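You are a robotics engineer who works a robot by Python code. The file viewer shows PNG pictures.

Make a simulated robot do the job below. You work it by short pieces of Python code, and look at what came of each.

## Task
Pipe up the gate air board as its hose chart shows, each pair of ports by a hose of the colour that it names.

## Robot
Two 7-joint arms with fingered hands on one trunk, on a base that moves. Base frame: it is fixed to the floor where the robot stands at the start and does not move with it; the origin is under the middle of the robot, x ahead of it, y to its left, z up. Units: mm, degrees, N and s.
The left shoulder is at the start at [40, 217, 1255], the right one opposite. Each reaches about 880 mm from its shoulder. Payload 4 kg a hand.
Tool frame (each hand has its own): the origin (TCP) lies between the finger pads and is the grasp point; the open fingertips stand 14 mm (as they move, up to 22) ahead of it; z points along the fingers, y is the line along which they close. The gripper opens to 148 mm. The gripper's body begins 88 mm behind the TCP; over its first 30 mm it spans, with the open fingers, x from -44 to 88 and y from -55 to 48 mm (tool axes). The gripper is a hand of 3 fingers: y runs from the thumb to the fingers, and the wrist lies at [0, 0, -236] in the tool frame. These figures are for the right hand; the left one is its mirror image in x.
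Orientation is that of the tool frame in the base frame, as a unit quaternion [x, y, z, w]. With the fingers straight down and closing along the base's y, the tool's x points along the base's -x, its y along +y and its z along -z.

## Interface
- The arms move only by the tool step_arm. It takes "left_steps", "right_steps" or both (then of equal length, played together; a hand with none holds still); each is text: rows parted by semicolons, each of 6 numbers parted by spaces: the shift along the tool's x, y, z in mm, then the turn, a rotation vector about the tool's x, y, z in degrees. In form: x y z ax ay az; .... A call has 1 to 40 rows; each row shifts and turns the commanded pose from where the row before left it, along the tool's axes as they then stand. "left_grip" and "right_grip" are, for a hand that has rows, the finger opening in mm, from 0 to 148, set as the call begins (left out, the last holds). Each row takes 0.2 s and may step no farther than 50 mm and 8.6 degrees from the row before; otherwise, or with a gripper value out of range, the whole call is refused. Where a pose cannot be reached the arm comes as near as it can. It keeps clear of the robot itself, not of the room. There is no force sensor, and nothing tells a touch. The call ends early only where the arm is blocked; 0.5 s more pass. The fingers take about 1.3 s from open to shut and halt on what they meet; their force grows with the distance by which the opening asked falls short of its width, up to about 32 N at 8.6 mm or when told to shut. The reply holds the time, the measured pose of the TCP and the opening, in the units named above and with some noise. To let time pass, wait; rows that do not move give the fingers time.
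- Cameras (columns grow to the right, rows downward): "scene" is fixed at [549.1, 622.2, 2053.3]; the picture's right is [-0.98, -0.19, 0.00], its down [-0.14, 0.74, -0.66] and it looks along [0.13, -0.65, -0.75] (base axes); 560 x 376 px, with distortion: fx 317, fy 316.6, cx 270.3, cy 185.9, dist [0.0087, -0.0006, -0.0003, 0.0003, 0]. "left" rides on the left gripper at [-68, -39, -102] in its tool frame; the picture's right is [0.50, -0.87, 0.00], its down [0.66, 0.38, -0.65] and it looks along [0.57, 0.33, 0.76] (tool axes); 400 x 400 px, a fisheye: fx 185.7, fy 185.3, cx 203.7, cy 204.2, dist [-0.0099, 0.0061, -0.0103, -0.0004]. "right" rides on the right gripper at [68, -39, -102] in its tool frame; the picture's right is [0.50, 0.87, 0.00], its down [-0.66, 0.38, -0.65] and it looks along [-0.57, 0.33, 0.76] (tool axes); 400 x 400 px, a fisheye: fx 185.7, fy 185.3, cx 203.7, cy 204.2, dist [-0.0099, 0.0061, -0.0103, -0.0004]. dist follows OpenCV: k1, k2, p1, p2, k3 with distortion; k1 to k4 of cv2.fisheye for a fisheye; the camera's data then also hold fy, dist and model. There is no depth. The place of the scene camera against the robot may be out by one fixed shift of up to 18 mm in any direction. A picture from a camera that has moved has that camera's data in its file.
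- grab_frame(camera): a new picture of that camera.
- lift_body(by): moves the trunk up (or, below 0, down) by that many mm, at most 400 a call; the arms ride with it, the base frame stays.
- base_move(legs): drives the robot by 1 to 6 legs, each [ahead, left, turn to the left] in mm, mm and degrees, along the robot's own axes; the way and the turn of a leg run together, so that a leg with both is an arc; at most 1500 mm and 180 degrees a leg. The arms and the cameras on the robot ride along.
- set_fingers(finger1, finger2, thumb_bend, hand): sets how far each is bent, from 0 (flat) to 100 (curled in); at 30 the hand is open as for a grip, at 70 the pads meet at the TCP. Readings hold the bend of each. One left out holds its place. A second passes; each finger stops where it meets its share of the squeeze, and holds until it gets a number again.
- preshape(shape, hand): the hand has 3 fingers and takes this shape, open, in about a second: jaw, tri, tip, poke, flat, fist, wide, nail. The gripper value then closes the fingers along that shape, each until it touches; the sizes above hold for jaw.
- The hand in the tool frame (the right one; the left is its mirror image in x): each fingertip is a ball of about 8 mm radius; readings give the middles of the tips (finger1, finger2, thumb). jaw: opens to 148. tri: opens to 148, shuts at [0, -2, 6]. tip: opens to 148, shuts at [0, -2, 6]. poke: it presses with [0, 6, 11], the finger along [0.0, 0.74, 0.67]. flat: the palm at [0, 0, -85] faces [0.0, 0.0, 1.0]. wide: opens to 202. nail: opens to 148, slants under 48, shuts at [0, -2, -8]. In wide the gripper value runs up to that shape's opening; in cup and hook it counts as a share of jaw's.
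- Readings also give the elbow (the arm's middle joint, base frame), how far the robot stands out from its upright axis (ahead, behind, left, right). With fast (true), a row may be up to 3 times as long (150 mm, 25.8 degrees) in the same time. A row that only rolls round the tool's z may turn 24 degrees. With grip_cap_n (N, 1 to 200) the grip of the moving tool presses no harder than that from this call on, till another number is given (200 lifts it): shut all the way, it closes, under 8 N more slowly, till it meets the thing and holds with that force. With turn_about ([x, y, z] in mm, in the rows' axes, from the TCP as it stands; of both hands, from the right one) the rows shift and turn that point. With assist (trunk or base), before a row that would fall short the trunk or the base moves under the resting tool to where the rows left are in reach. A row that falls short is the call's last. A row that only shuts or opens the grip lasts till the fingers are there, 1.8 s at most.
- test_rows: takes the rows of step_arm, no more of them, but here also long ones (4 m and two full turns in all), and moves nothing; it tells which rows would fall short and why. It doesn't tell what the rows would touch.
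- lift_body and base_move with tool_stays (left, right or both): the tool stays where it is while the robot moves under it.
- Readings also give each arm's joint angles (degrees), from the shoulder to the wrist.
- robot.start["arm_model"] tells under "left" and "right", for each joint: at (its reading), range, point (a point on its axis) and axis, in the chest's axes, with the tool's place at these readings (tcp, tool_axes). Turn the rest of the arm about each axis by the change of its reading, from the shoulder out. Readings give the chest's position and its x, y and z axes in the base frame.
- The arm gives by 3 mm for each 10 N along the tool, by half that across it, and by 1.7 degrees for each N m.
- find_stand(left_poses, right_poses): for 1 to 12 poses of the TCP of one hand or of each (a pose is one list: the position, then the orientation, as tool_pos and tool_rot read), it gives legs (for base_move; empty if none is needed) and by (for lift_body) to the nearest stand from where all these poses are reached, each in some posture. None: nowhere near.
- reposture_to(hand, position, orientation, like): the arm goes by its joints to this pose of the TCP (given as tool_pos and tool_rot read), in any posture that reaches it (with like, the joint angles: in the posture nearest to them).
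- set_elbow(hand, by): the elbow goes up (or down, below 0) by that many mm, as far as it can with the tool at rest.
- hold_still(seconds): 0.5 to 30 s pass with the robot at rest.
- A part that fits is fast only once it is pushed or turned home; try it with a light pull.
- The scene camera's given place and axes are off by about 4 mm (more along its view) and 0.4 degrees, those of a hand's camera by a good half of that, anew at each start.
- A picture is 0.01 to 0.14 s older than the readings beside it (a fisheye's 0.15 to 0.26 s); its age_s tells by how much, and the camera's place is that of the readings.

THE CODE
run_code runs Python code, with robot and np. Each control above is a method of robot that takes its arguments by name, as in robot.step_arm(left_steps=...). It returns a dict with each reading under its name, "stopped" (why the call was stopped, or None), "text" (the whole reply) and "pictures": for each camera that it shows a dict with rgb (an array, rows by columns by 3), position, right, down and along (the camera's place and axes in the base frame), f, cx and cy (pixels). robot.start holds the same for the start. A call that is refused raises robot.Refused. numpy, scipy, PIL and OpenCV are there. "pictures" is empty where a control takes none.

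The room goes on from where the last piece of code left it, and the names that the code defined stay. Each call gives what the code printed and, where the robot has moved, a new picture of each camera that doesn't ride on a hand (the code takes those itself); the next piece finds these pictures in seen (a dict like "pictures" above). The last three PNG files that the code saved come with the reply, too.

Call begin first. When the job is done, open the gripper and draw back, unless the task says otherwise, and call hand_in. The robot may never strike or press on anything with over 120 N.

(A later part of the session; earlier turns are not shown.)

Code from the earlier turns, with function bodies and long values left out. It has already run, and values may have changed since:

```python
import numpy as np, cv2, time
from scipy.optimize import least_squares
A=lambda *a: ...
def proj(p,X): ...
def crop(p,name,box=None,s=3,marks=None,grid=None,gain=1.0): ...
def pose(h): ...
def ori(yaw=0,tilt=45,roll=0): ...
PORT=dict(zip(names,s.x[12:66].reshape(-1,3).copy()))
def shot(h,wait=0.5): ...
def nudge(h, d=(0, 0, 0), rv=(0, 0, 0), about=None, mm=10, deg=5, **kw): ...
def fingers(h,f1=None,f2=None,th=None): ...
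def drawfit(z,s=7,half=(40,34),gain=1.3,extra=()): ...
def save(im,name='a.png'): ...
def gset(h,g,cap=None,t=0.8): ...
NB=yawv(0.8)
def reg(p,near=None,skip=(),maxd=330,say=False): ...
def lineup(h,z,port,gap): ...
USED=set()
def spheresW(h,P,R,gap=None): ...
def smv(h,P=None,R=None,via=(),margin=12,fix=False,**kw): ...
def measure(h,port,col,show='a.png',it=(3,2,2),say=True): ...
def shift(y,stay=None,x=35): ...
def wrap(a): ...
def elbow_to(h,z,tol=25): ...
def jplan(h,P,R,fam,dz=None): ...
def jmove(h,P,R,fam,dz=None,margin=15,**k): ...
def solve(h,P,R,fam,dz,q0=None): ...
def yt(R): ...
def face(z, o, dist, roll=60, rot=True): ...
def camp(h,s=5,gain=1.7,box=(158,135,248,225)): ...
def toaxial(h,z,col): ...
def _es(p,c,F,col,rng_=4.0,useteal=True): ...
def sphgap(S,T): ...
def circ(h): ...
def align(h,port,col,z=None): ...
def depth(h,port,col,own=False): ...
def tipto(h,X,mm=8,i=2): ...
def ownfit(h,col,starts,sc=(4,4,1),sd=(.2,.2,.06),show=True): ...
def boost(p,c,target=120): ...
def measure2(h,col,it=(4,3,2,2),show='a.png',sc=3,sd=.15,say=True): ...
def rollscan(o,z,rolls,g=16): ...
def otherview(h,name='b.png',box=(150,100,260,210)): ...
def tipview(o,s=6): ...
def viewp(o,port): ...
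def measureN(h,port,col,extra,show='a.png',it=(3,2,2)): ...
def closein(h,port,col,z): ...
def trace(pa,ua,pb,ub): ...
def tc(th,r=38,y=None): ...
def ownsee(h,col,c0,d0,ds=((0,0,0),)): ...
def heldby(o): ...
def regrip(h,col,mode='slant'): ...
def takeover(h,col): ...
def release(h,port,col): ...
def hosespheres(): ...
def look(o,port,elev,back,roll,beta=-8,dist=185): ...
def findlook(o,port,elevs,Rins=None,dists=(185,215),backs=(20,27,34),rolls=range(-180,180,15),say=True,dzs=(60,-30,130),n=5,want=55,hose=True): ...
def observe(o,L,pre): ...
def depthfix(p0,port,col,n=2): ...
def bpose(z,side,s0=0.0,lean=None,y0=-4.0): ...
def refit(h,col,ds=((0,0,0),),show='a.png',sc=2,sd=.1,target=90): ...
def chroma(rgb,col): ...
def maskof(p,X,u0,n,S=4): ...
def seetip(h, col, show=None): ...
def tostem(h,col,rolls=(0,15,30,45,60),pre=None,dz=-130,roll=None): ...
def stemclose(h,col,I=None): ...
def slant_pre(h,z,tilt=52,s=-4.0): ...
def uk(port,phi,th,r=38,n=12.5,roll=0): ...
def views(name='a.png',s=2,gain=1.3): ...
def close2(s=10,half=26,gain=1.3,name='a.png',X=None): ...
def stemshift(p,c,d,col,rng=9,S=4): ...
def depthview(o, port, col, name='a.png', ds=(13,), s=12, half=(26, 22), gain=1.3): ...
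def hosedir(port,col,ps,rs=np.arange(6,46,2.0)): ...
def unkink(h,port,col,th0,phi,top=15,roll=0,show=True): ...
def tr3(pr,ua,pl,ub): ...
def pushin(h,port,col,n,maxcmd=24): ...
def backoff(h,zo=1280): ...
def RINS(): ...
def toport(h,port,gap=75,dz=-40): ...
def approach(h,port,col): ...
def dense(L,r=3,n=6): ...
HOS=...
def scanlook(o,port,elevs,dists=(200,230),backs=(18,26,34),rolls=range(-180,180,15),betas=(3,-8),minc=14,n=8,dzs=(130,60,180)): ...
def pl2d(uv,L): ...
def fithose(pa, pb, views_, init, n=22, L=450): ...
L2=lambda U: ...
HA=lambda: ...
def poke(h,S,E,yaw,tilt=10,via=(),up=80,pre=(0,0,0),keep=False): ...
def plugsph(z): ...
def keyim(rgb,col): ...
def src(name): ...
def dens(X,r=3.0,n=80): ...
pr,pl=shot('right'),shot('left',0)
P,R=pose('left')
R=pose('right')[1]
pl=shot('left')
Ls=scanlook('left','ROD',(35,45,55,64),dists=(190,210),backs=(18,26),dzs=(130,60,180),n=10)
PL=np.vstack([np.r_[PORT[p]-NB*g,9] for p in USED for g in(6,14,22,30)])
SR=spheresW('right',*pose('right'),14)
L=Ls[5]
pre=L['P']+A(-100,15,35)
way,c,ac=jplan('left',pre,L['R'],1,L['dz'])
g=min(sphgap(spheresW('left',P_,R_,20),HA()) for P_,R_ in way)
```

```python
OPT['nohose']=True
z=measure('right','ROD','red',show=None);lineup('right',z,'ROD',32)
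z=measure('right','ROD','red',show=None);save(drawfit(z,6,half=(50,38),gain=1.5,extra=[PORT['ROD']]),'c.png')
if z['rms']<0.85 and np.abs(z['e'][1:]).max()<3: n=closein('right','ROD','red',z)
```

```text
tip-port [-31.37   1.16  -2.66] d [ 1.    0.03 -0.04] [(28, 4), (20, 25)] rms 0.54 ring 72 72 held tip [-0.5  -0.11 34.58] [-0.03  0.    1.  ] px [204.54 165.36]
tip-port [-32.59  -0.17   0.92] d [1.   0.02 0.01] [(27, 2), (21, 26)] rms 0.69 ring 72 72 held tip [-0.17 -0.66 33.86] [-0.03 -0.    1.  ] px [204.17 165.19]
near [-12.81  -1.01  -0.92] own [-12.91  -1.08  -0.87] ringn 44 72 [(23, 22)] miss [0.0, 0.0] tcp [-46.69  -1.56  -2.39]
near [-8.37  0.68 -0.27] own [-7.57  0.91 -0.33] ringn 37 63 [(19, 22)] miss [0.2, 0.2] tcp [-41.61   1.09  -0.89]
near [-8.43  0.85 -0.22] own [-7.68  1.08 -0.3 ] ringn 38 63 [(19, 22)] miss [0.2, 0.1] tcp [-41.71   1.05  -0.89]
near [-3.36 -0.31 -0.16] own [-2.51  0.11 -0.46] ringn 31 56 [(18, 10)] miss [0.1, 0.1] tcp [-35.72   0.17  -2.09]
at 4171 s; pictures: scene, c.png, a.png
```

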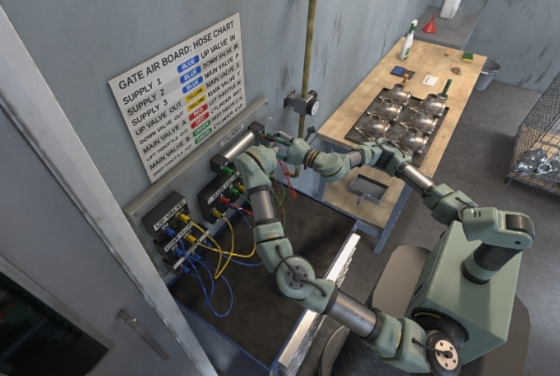

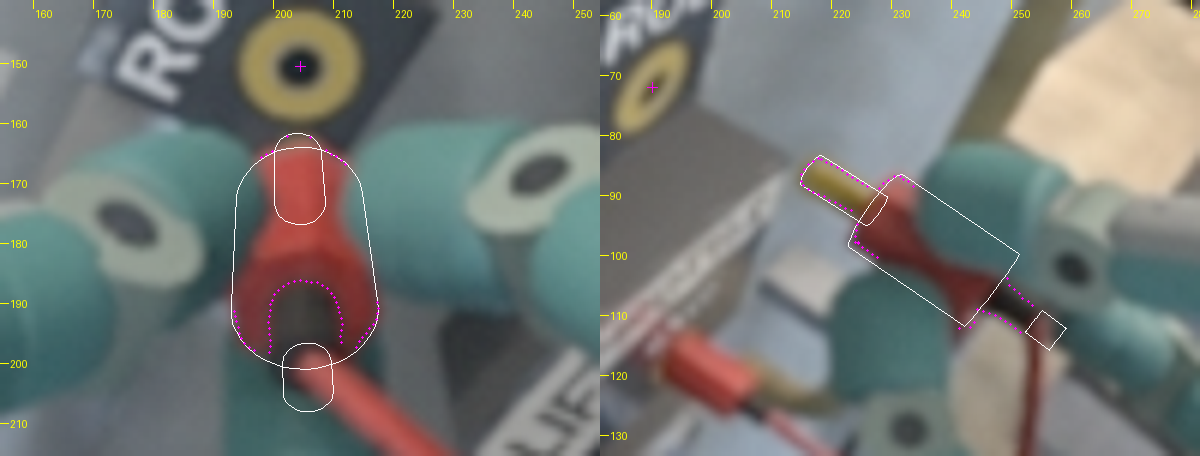

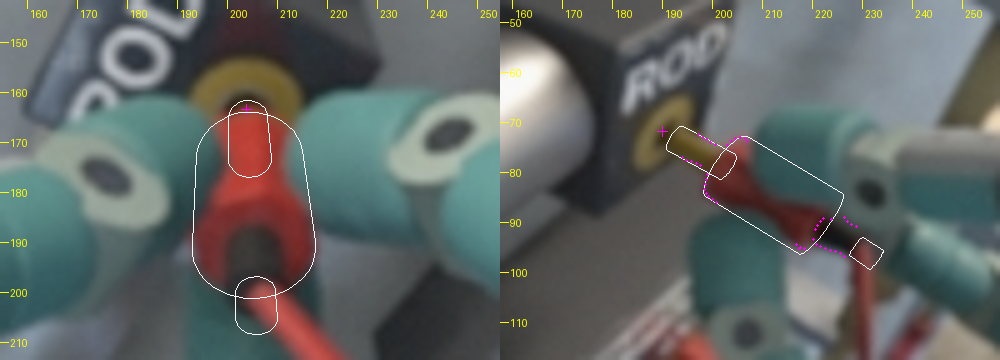

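```python
ok=pushin('right','ROD','red',n)
```

```text
cmd 3.6 seen [ 2.83 -0.69  0.17] own 3.6
  cmd 6.6 seen [ 5.55 -0.89  0.71] own 6.3
  cmd 9.6 seen [ 6.9  -1.23  0.98] own 8.5
  cmd 12.6 seen [ 8.67 -1.95 -0.15] own 10.0
  cmd 15.6 seen [12.11 -1.14  0.37] own 13.5
  cmd 17.6 seen [13.08 -1.13  0.51] own 14.0
  cmd 19.6 seen [13.68 -0.56  0.96] own 14.5
  cmd 10.7 seen [12.83 -1.61 -0.41] own 13.5
  cmd 21.3 seen [13.58 -1.25  0.88] own 15.7
HELD THE PULL
at 4188 s; pictures: scene, a.png
```

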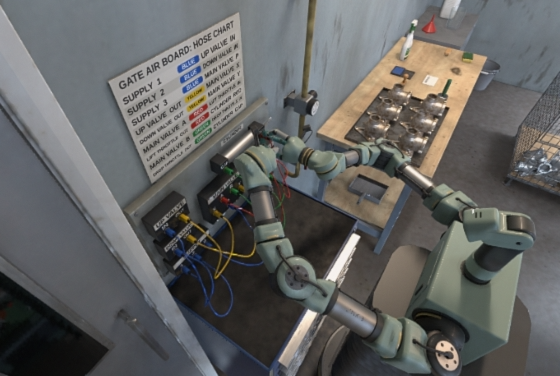

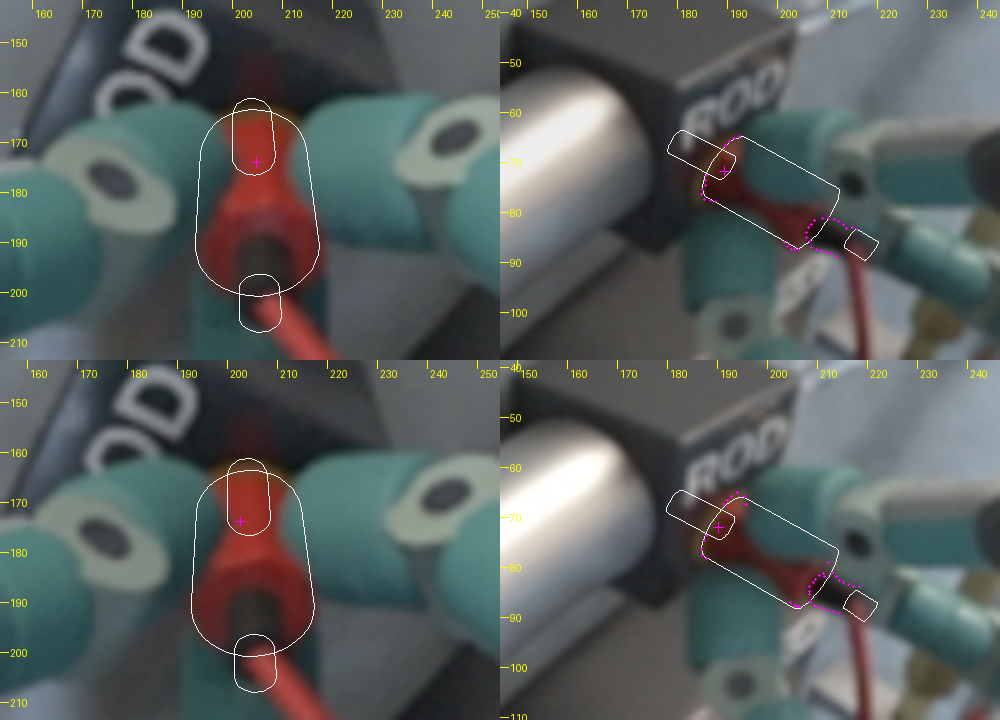

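```python
release('right','ROD','red')
d1,im1=depthview('left','ROD','red',name='c.png')
fingers('right',52,52,50)
pr,pl=shot('right'),shot('left',0)
b=hosedir('ROD','red',[reg(pr),reg(pl)])
I=[]
for p in(pr,pl):
    u=proj(p,PORT['ROD'][None]-NB*45)[0];bx=(int(u[0])-50,int(u[1])-40,int(u[0])+110,int(u[1])+100)
    im=np.array(crop(p,None,bx,s=4,gain=1.3))
    for v in proj(p,b[3]): cv2.circle(im,(int((v[0]-bx[0]+.5)*4),int((v[1]-bx[1]+.5)*4)),1,(255,0,255),-1)
    I.append(im)
save(np.hstack(I))
```

```text
seated ROD depth/lateral [13.01  0.17  0.35] [1.   0.01 0.02] [(61, 0), (57, 0)] rms 0.38 single view 13.7
ROD depth [13.99 -0.21 -0.36] n 64 regs 0
right bend [52.0, 52.0, 50.0] tips [[34.4, 21.6, 6.5], [-35.7, 21.2, 6.0], [-0.2, -44.8, 5.9]]
hose leaves ROD at -65 deg, side 8 score 1.22
at 4196 s; pictures: scene, b.png, c.png, a.png
```

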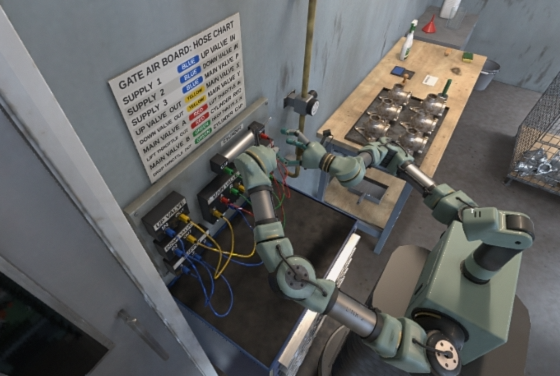

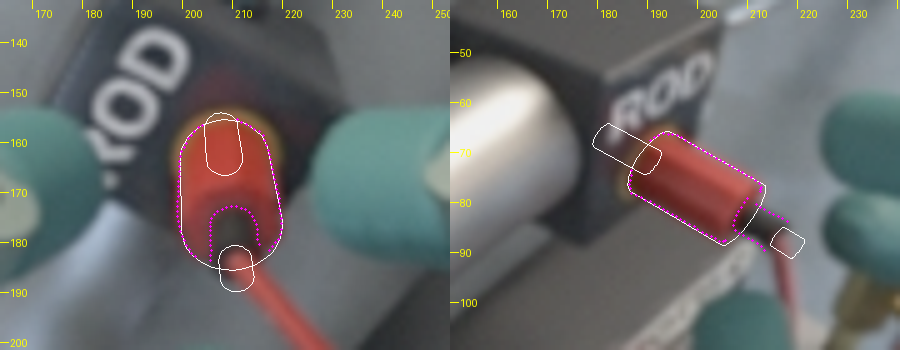

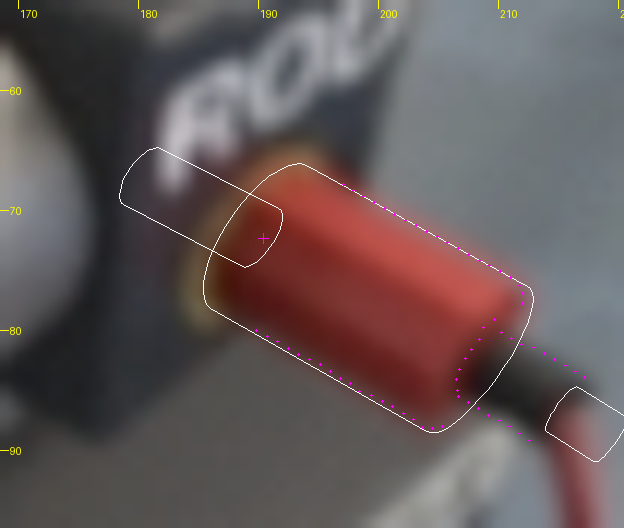

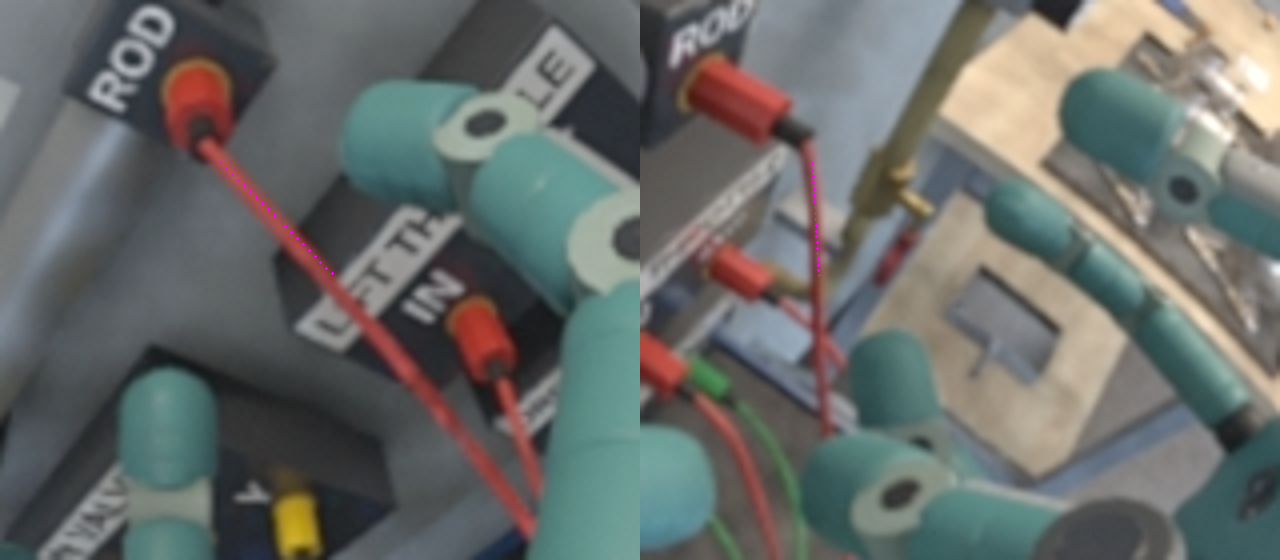

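```python
nudge('left',(-8,20,15),mm=10)
unkink('right','ROD','red',-65,8,top=15,roll=0)
d1,im1=depthview('left','ROD','red',name='c.png')
```

```text
right bend [60.0, 60.0, 38.0] tips [[23.2, 14.4, 6.2], [-23.1, 13.0, 6.1], [-0.9, -74.2, 5.5]]
{}
right at [ 746.09  109.11 1310.6 ] err [ 0.91  1.65 -0.14] [-0.06  0.09  0.35] gap 76.3 q [ 88.  30. -74. 106.  34. -91. -78.]
right bend [70.0, 69.0, 37.0] tips [[8.4, 3.5, 5.8], [-6.8, 4.8, 6.0], [0.1, -74.3, 5.5]]
right at [ 708.08  100.8  1347.6 ] err [-1.07 -0.67 -0.66] [-0.14  0.13 -0.16] gap 64.3
right at [ 720.75  102.22 1319.1 ] err [-1.66 -0.58 -1.6 ] [-0.14  0.13 -0.16] gap 64.2
right bend [57.0, 57.0, 37.0] tips [[26.4, 16.4, 6.1], [-26.9, 16.2, 5.9], [0.1, -74.3, 5.5]]
ROD depth [12.98 -0.47 -0.11] n 57 regs 0
at 4215 s; pictures: scene, b.png, a.png, c.png
```

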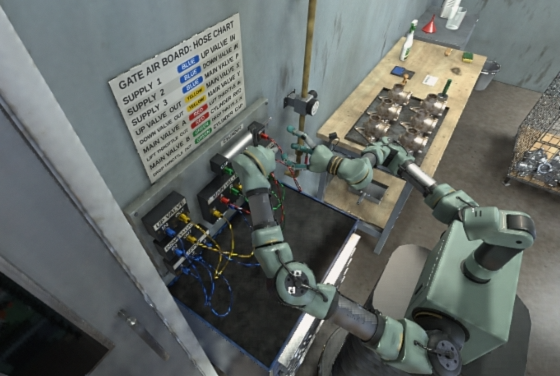

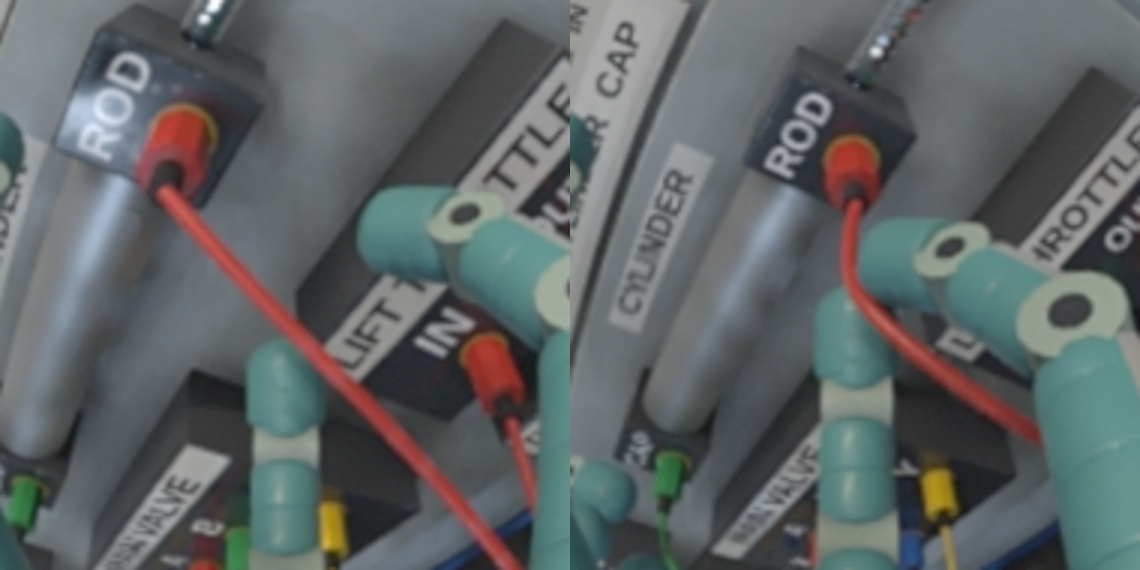

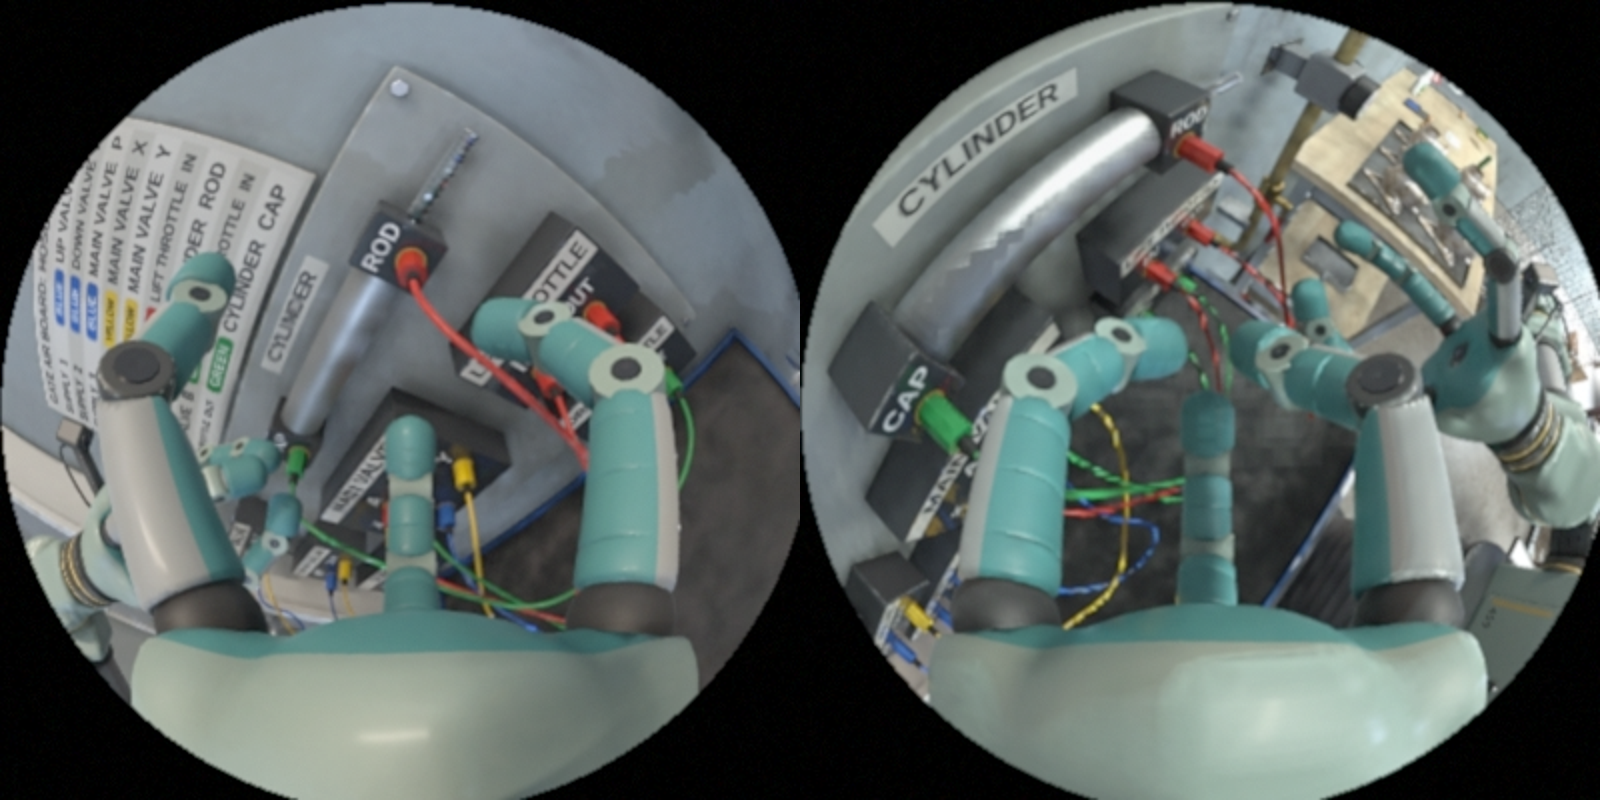

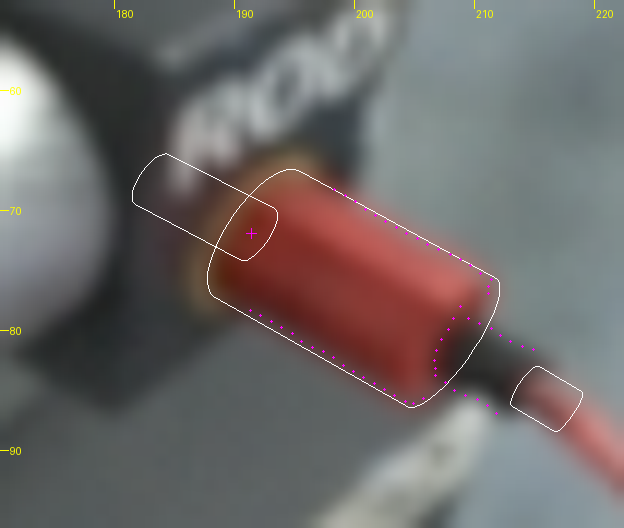

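```python
OPT['red']=False
d1,im1=depthview('left','CAP','green',name='c.png',s=9,half=(36,30))
P,R=pose('left');smv('left',A(500,380,1400),R,via=[(P+A(-90,10,30),R)])
nudge('right',(-45,0,35),mm=15);gset('right',60,t=0.5)
jmove('right',A(500,-20,1330),ori(55,60),1,30)
smv('left',A(480,330,1330),ori(-55,65))
pr,pl=views()
```

```text
CAP depth [13.63 -0.88 -0.31] n 30 regs 0
left at [ 500.15  382.09 1398.4 ] err [ 0.15  2.09 -1.6 ] [-0.2  -0.08 -0.17] gap 18.4 q [118.  54. -70. 101. -84.  90. -76.]
q [  95.   31.  -65.  127.   63. -124.  -66.] -> [ 96.  73. -57. 114. -85.  75. -27.] box [ 500.  -20. 1330.] [ 618.   97. 1384.] hand clr {} arm clr {}
right at [ 500.75  -20.5  1326.2 ] err [ 0.75 -0.5  -3.8 ] [0.31 0.03 0.01] gap 60.8 q [ 167.   66. -148.  114.  -47.   46.  -43.]
elbow [ 139.83 -325.43 1405.5 ]
left at [ 479.21  332.9  1329.5 ] err [-0.79  2.9  -0.5 ] [-0.1   0.28  0.09] gap 18.4 q [106.  62. -69. 130. -99.  58.   8.]
at 4230 s; pictures: scene, c.png, a.png
```

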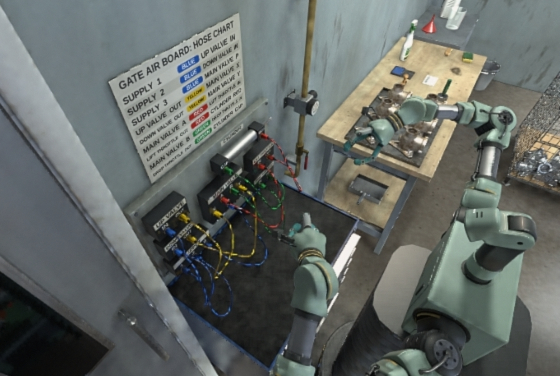

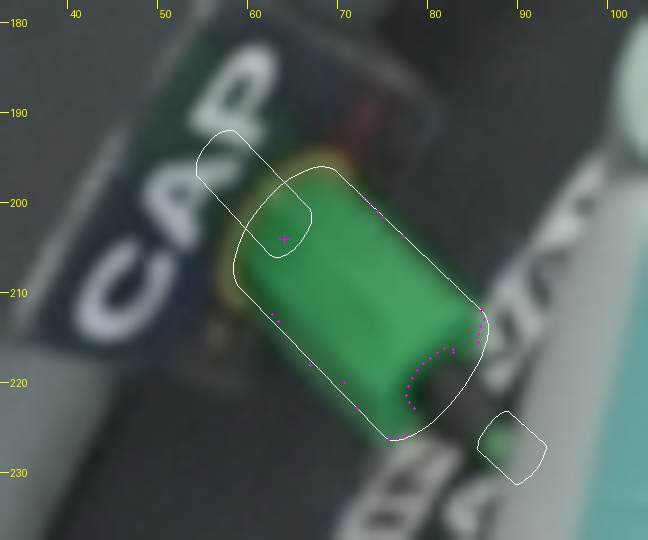

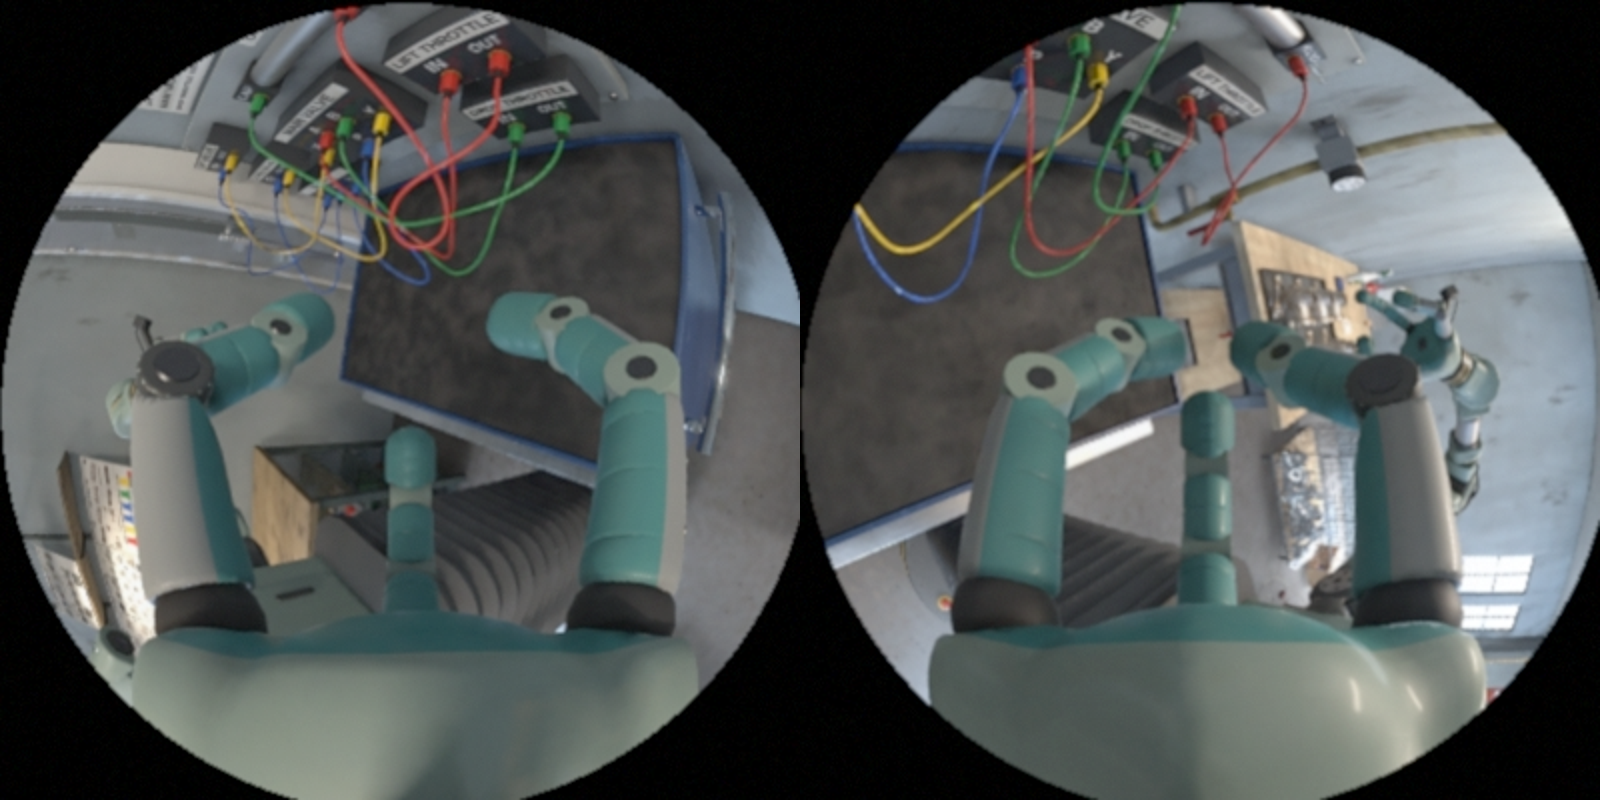

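```python
smv('right',A(530,-50,1230),ori(62,80))
pr=shot('right');pl=shot('left',0)
u=proj(pr,A(650,80,1200)[None])[0];v=proj(pl,A(650,80,1200)[None])[0];print(u,v)
def cc(p,u,r=70,s=5):
    x=int(np.clip(u[0],r,400-r));y=int(np.clip(u[1],r,400-r));return np.array(crop(p,None,(x-r,y-r,x+r,y+r),s=s,gain=1.3))
save(np.hstack([cc(pr,u),cc(pl,v)]))
```

```text
right at [ 529.57  -53.06 1232.  ] err [-0.43 -3.06  2.  ] [-0.07 -0.03 -0.08] gap 60.8 q [ 125.   81. -126.  109.  -20.   42.  -92.]
[220.17  97.07] [209.45 104.35]
at 4232 s; pictures: scene, a.png
```

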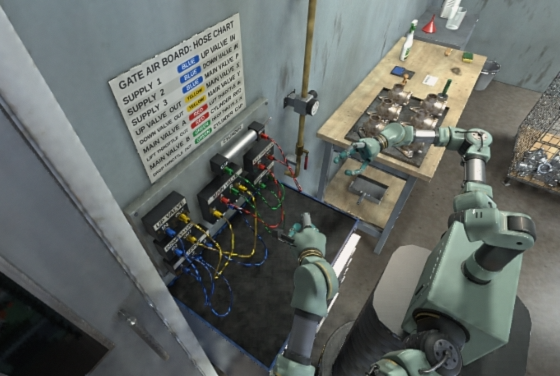

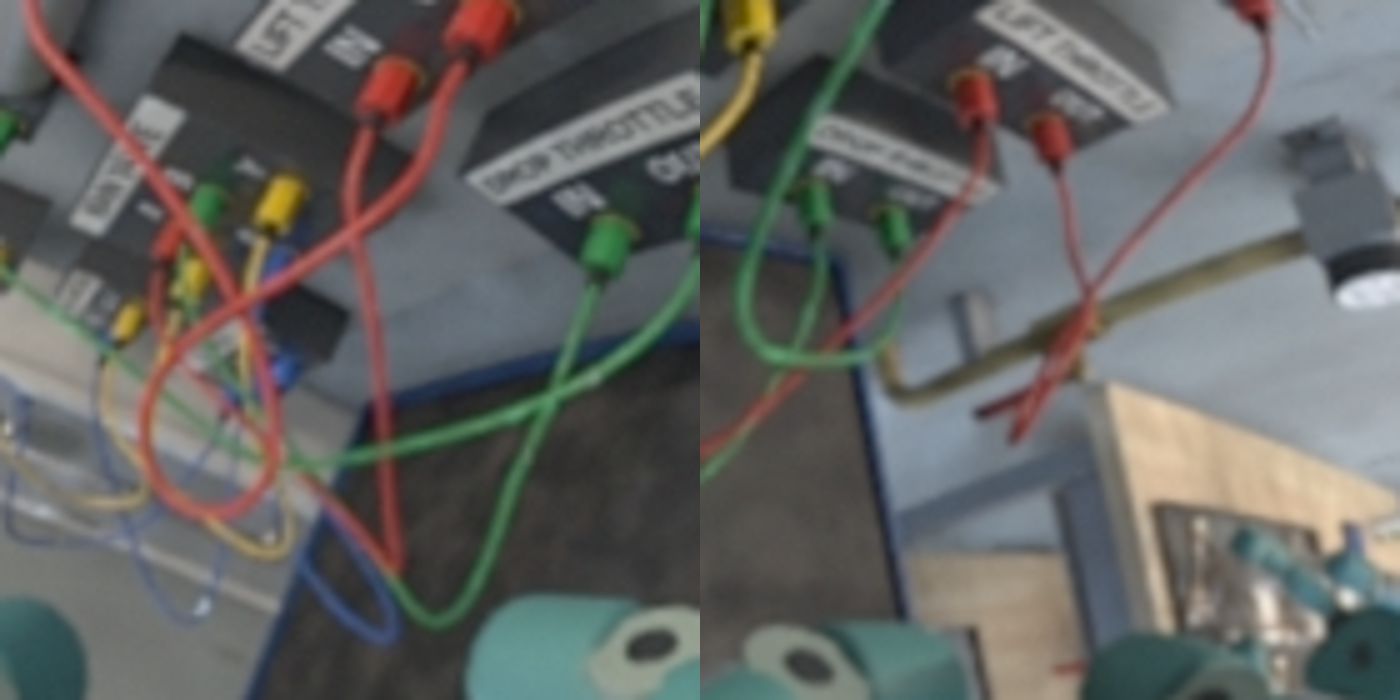

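```python
def un(pts,u,off=0,r=70,s=5):
    x=int(np.clip(u[0],r,400-r));y=int(np.clip(u[1],r,400-r));return (np.array(pts,float)-A(off,0))/s-0.5+A(x-r,y-r)
UR=un([(33,15),(45,55),(90,110),(150,180),(205,250),(245,320),(268,390),(274,450),(262,490),(232,512),(195,514),(160,490),(144,445),(150,395),(180,345),(240,305),(300,272),(360,228),(410,185),(437,130),(460,70)],u)
UL=un([(1266,30),(1268,80),(1245,125),(1190,175),(1130,240),(1092,295),(1060,360),(1030,415),(1014,440),(1025,400),(1055,350),(1085,300),(1072,250),(1066,200),(1058,170)],v,700)
X=fithose('ROD','LO',[(pr,UR),(pl,UL)],[(715,103,1320),(680,90,1250),(640,75,1180),(600,70,1150),(575,70,1180),(600,70,1210),(670,65,1205),(720,62,1210)],n=40,L=465)
T=np.diff(X,axis=0);Ln=np.linalg.norm(T,axis=1);T=T/Ln[:,None];ang=np.arccos(np.clip((T[1:]*T[:-1]).sum(1),-1,1));print('radius',np.round(Ln[1:]/ang).astype(int).tolist())
I=[]
for p,w in((pr,u),(pl,v)):
    im=cc(p,w);x=int(np.clip(w[0],70,330));y=int(np.clip(w[1],70,330))
    for q in proj(p,X): cv2.circle(im,(int((q[0]-x+70.5)*5),int((q[1]-y+70.5)*5)),2,(255,0,255),-1)
    I.append(im)
save(np.hstack(I))
```

```text
ROD LO length 547 cost 42.0 [[755, 102, 1346], [729, 99, 1339], [709, 101, 1322], [696, 104, 1298], [683, 104, 1274], [669, 104, 1250], [654, 101, 1229], [661, 87, 1214], [642, 83, 1197], [625, 84, 1180], [613, 78, 1182], [610, 67, 1205], [590, 61, 1216], [587, 64, 1244], [620, 61, 1249], [622, 65, 1223], [650, 66, 1220], [680, 65, 1218], [709, 61, 1212], [740, 60, 1214]]
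radius [104, 46, 76, 51, 176, 223, 341, 1349, 727, 113, 51, 11, 8, 41, 68, 55, 48, 131, 6, 67, 384, 42, 15, 16, 17, 23, 31, 10, 287, 11, 81, 349, 199, 56, 76, 68, 282, 128]
at 4232 s; pictures: a.png
```

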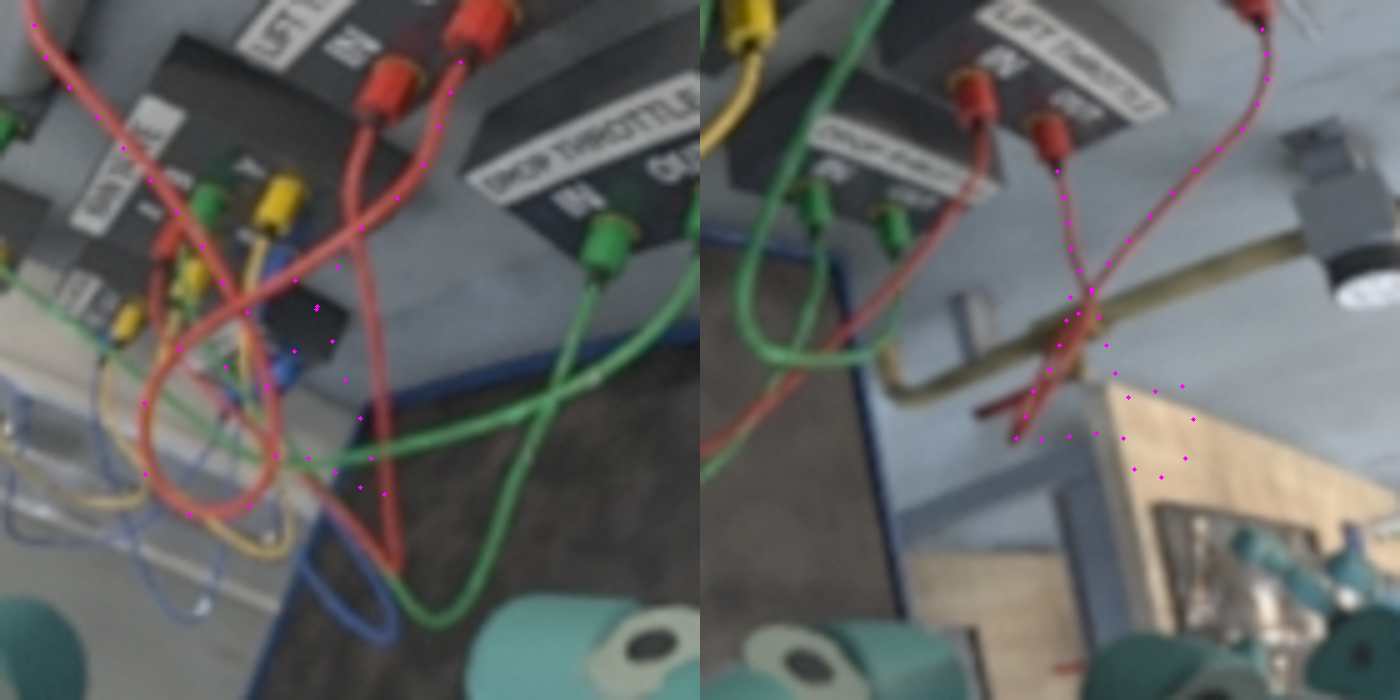

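```python
def fithose2(pa,pb,vs,init,n=36,L=462):
    E0,E1=PORT[pa]-NB*34,PORT[pb]-NB*34;C=np.array([E0]+list(init)+[E1],float);s=np.r_[0,np.cumsum(np.linalg.norm(np.diff(C,axis=0),axis=1))]
    X0=np.c_[[np.interp(np.linspace(0,s[-1],n),s,C[:,k]) for k in range(3)]].T
    def fn(x):
        X=np.vstack([E0,x.reshape(-1,3),E1]);r=[(np.linalg.norm(np.diff(X,axis=0),axis=1)-L/(n-1))/1.5,(np.diff(X,2,axis=0)/5).ravel()]
        for p,U in vs:
            uv=proj(p,X);r.append(pl2d(U,uv).min(1)/0.8);r.append(pl2d(uv[3:-1],U).min(1)/1.2)
        return np.concatenate(r)
    z=least_squares(fn,X0[1:-1].ravel(),loss='soft_l1',max_nfev=150);return np.vstack([E0,z.x.reshape(-1,3),E1]),z.cost
best=None
for init in ([(715,103,1320),(680,100,1260),(650,70,1215),(615,50,1190),(595,80,1180),(610,115,1180),(650,95,1195),(715,62,1205)],
             [(715,103,1320),(680,104,1260),(650,110,1200),(620,115,1165),(595,85,1175),(605,50,1200),(655,55,1210),(715,62,1208)]):
    X,c=fithose2('ROD','LO',[(pr,UR),(pl,UL)],init);print(c)
    if best is None or c<best[1]: best=(X,c)
X=best[0];print(X[::2].round().astype(int).tolist())
T=np.diff(X,axis=0);Ln=np.linalg.norm(T,axis=1);T=T/Ln[:,None];ang=np.arccos(np.clip((T[1:]*T[:-1]).sum(1),-1,1));print(Ln.sum(),'radius',np.round(Ln[1:]/ang).astype(int).tolist())
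I=[]
for p,w in((pr,u),(pl,v)):
    im=cc(p,w);x=int(np.clip(w[0],70,330));y=int(np.clip(w[1],70,330))
    for q in proj(p,X): cv2.circle(im,(int((q[0]-x+70.5)*5),int((q[1]-y+70.5)*5)),2,(255,0,255),-1)
    I.append(im)
save(np.hstack(I))
```

```text
11.854488505513125
43.811515552721794
[[755, 102, 1346], [730, 100, 1339], [709, 101, 1323], [697, 104, 1300], [684, 104, 1276], [671, 103, 1253], [655, 101, 1232], [636, 102, 1214], [618, 113, 1199], [599, 129, 1200], [599, 145, 1220], [619, 142, 1236], [639, 124, 1240], [654, 103, 1233], [669, 83, 1223], [690, 68, 1215], [715, 61, 1212], [742, 60, 1214]]
466.9820912758025 radius [84, 44, 98, 46, 263, 229, 359, 903, 209, 224, 202, 96, 118, 49, 67, 32, 23, 26, 22, 21, 30, 36, 46, 49, 114, 302, 121, 71, 94, 82, 43, 126, 131, 106]
at 4232 s; pictures: a.png
```

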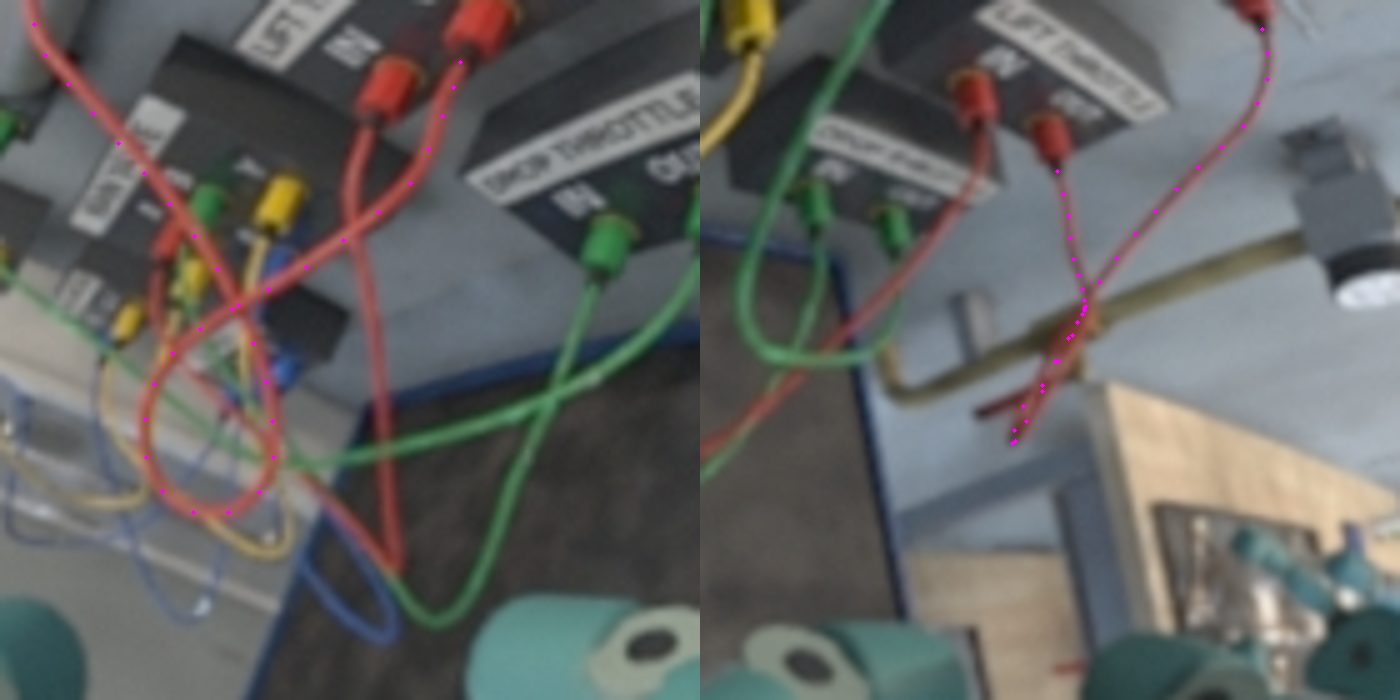

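```python
HOS['R']=dens(X)
smv('right',A(470,-20,1300),ori(65,55))
shift(400)
gset('left',19)
Ls=scanlook('left','A',(50,62),dists=(200,220),backs=(14,20),rolls=(30,45,60),n=5)
```

```text
right at [ 471.29  -16.31 1299.7 ] err [ 1.29  3.69 -0.3 ] [ 0.19  0.05 -0.42] gap 60.8 q [ 146.   74. -122.  114.  -60.   65.  -47.]
base [ 36.49 393.85   0.  ] -22.4
18 clear poses
(62, 14, 45, 3, 200) clr 33 dz 130 [111.  15. -90.  54. -91.  89. -93.] m 38 [ 697.  423. 1275.] [-60.  34.  46.]
(62, 14, 45, -8, 200) clr 42 dz 130 [ 110.    9.  -81.   41. -111.  114. -108.] m 32 [ 681.  441. 1280.] [-66.  23.  40.]
(62, 14, 30, 3, 220) clr 38 dz 130 [ 111.   16.  -82.   58. -100.   94.  -74.] m 39 [ 680.  418. 1296.] [-59.  34.  32.]
(62, 14, 45, 3, 220) clr 41 dz 130 [111.  16. -85.  53. -97.  94. -94.] m 39 [ 692.  432. 1292.] [-60.  34.  46.]
(62, 14, 30, -8, 200) clr 29 dz 130 [ 110.   10.  -79.   45. -109.  114.  -89.] m 33 [ 666.  424. 1284.] [-71.  24.  21.]
at 4237 s; pictures: scene
```

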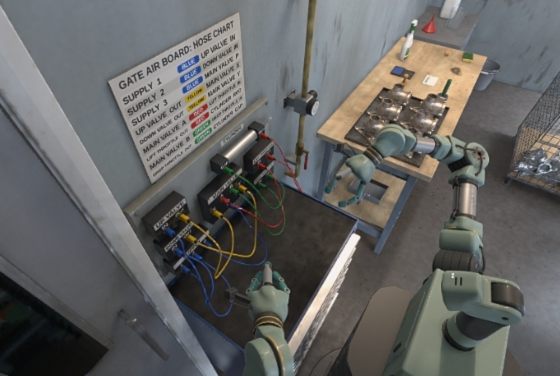

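```python
COL=dict(S1='blue',S2='blue',S3='blue',UI='blue',DNI='blue',P='blue',UO='yellow',X='yellow',DNO='yellow',Y='yellow',A='red',LI='red',LO='red',ROD='red',B='green',DRI='green',DRO='green',CAP='green')
FINAL={}
def checkports(o,ports,name='a.png',ncol=3):
    I=[]
    for pt in ports:
        OPT['red']=COL[pt]=='red';OPT['nohose']=True
        try:
            d,im=depthview(o,pt,COL[pt],name=None,s=9,half=(26,22),gain=1.4);FINAL.setdefault(pt,[]).append(round(float(d),1))
            im=np.ascontiguousarray(im);cv2.putText(im,'%s %.1f'%(pt,d),(60,60),0,0.9,(255,255,0),2);I.append(cv2.resize(im,(468,396)))
        except Exception as e: print(pt,'ERR',e)
    while len(I)%ncol: I.append(np.zeros_like(I[0]))
    save(np.vstack([np.hstack(I[i:i+ncol]) for i in range(0,len(I),ncol)]),name)
L=Ls[3];pre=L['P']+A(-100,25,45)
print([round(sphgap(spheresW('left',pre+(L['P']-pre)*t,L['R'],20),HA())) for t in(0,.33,.66,1)])
observe('left',L,pre);gset('left',40)
checkports('left',['X','A','B','Y','P','DNO'])
save(np.array(crop(shot('left'),None,s=2,gain=1.3)),'b.png')
```

```text
[86, 56, 36, 25]
q [106.  62. -69. 129. -99.  58.   8.] -> [ 111.   28.  -71.   81. -107.  105.  -79.] box [ 492.  457. 1330.] [ 592.  504. 1337.] hand clr {} arm clr {}
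left at [ 591.02  456.29 1339.  ] err [-1.28 -0.63  1.5 ] [ 0.15  0.01 -0.16] gap 18.4 q [120.  30. -86.  82. -91.  92. -77.]
elbow [ 355.07  770.05 1422.5 ]
left at [ 688.29  435.46 1290.3 ] err [-4.01  3.54 -2.2 ] [-0.39  0.    0.37] gap 18.4
left at [ 688.29  435.46 1290.3 ] err [-4.01  3.54 -2.2 ] [-0.39  0.    0.37] gap 18.4 q [113.  18. -89.  57. -91.  90. -91.]
X depth [13.09 -0.27  0.21] n 49 regs 0
A depth [13.28 -0.73  0.15] n 50 regs 0
B depth [12.8  -0.38  0.76] n 32 regs 0
Y depth [13.62 -0.42  0.58] n 33 regs 0
P depth [13.8   0.52 -0.2 ] n 28 regs 0
DNO depth [18.85 -3.82 -0.26] n 28 regs 0
at 4247 s; pictures: scene, a.png, b.png
```

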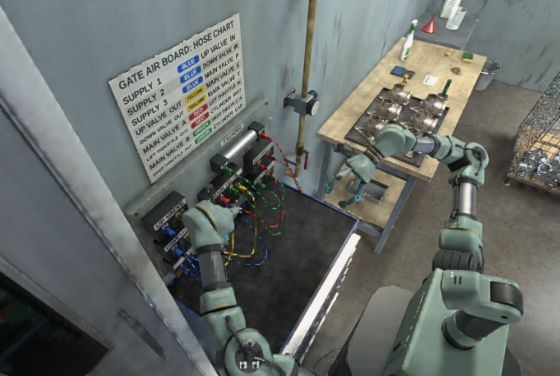

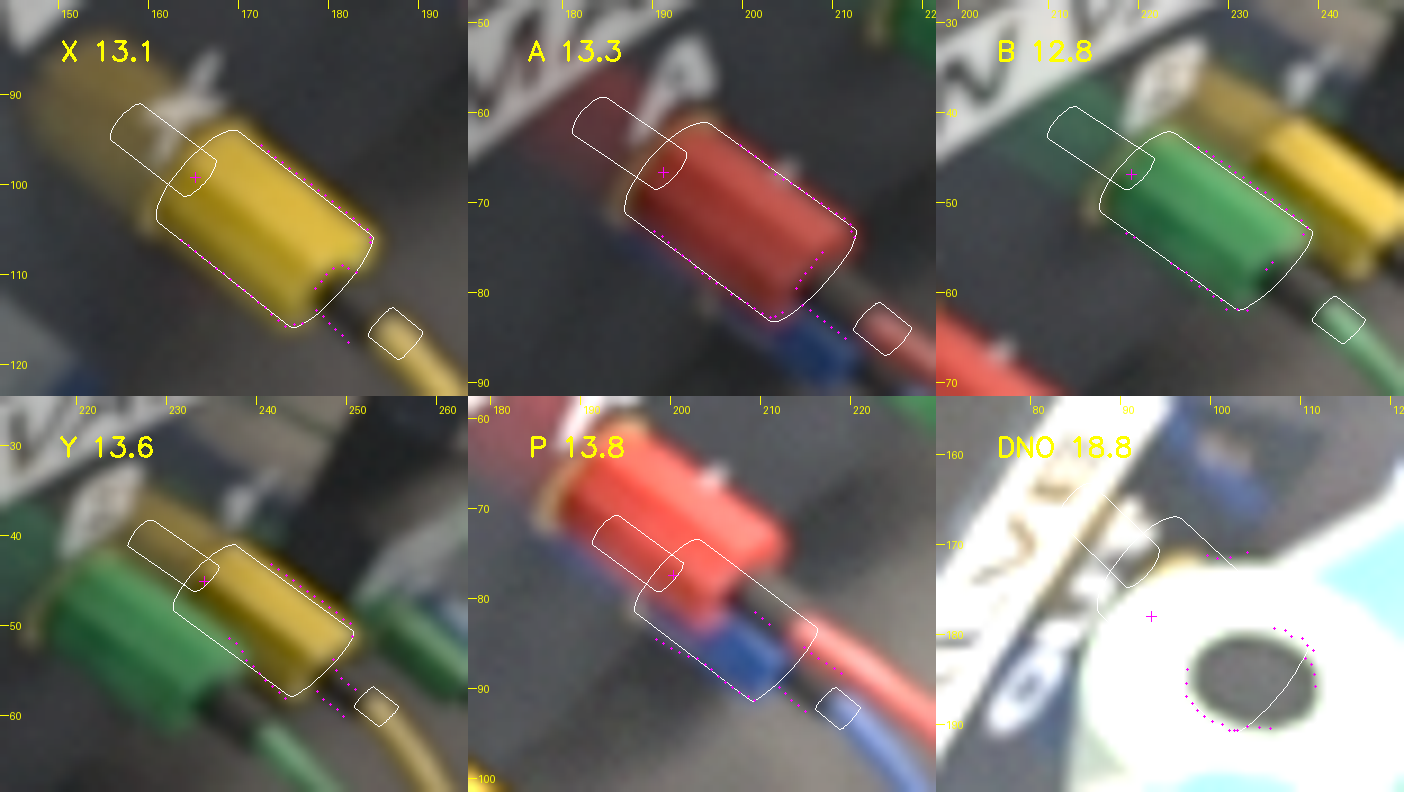

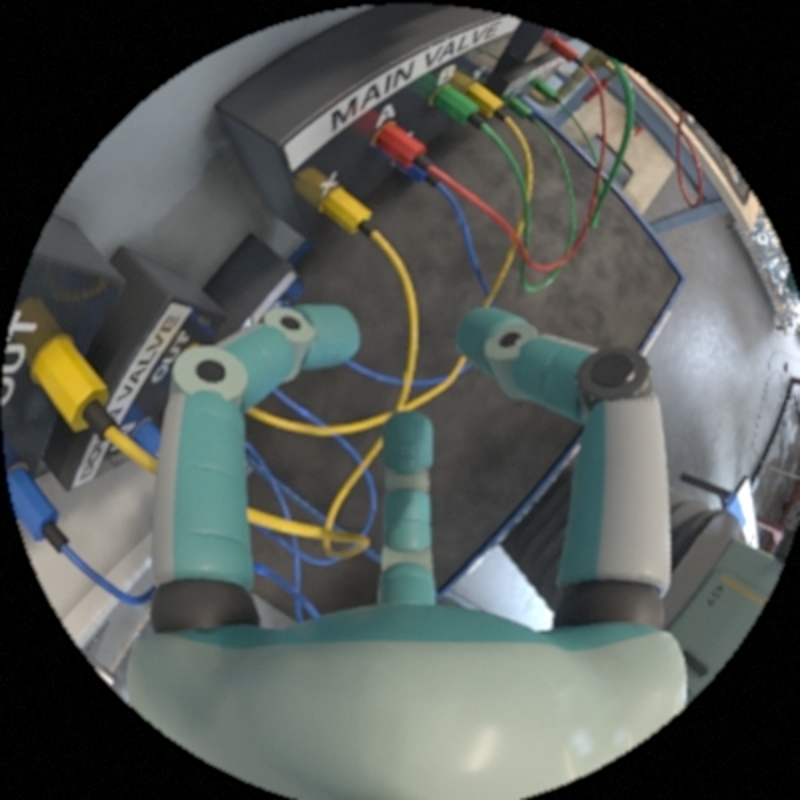

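```python
FINAL.pop('DNO');gset('left',19)
P,R=pose('left');smv('left',A(470,560,1380),R,via=[(P+A(-100,25,45),R)])
shift(540)
gset('right',19)
print({k:PORT[k].round().tolist() for k in('UI','UO','DNI','DNO','S1','S2','S3')})
Ls=scanlook('right','DNO',(15,28,40),dists=(200,230),backs=(18,26),dzs=(130,60,-30),n=8)
PL=np.vstack([np.r_[PORT[p]-NB*g,9] for p in USED for g in(6,14,22,30)])
for i,L in enumerate(Ls):
    pre=L['P']+A(-100,-10,30);print(i,[round(sphgap(spheresW('right',pre+(L['P']-pre)*t,L['R'],20),np.vstack([HA(),PL]))) for t in(0,.33,.66,1)])
```

```text
left at [ 475.14  560.77 1380.8 ] err [5.14 0.77 0.8 ] [-0.21 -0.12  0.  ] gap 19.3
left at [ 475.14  560.77 1380.8 ] err [5.14 0.77 0.8 ] [-0.21 -0.12  0.  ] gap 19.3 q [130.  49. -83.  99. -88. 103. -77.]
base [ 35.01 539.88   0.  ] -22.3
{'UI': [783.0, 560.0, 1325.0], 'UO': [784.0, 504.0, 1325.0], 'DNI': [783.0, 560.0, 1216.0], 'DNO': [784.0, 504.0, 1215.0], 'S1': [783.0, 561.0, 1106.0], 'S2': [784.0, 507.0, 1105.0], 'S3': [785.0, 452.0, 1105.0]}
71 clear poses
(40, 18, -75, 3, 230) clr 42 dz 130 [113.  30. -90.  62. -74.  78.  20.] m 53 [ 691.  461. 1332.] [65. 50. 73.]
(40, 18, -60, 3, 230) clr 36 dz 130 [114.  34. -94.  70. -71.  71.   9.] m 53 [ 677.  457. 1320.] [64. 51. 58.]
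(40, 18, 15, 3, 230) clr 38 dz 130 [ 120.   43. -117.   80.  -44.   53.  -80.] m 30 [ 667.  403. 1250.] [ 65.  54. -17.]
(40, 18, 0, 3, 230) clr 28 dz 130 [ 119.   43. -112.   82.  -51.   54.  -58.] m 35 [ 660.  416. 1262.] [65. 54. -2.]
(40, 18, -75, -8, 200) clr 27 dz 130 [114.  29. -98.  58. -53.  73.   9.] m 49 [ 686.  484. 1334.] [74. 58. 79.]
(40, 18, -45, 3, 230) clr 28 dz 130 [116.  37. -98.  76. -67.  65.  -4.] m 49 [ 666.  450. 1306.] [64. 52. 43.]
(40, 18, -90, -8, 230) clr 34 dz 130 [113.  28. -91.  51. -60.  81.  22.] m 49 [ 698.  463. 1364.] [72. 59. 93.]
(40, 18, -75, -8, 230) clr 52 dz 130 [114.  31. -94.  58. -58.  78.   9.] m 53 [ 677.  462. 1352.] [74. 58. 79.]
0 [104, 72, 42, 16]
1 [104, 72, 42, 17]
2 [92, 66, 42, 17]
3 [106, 74, 45, 21]
4 [91, 62, 37, 22]
5 [104, 72, 42, 17]
6 [103, 70, 40, 14]
7 [102, 70, 40, 14]
at 4256 s; pictures: scene
```

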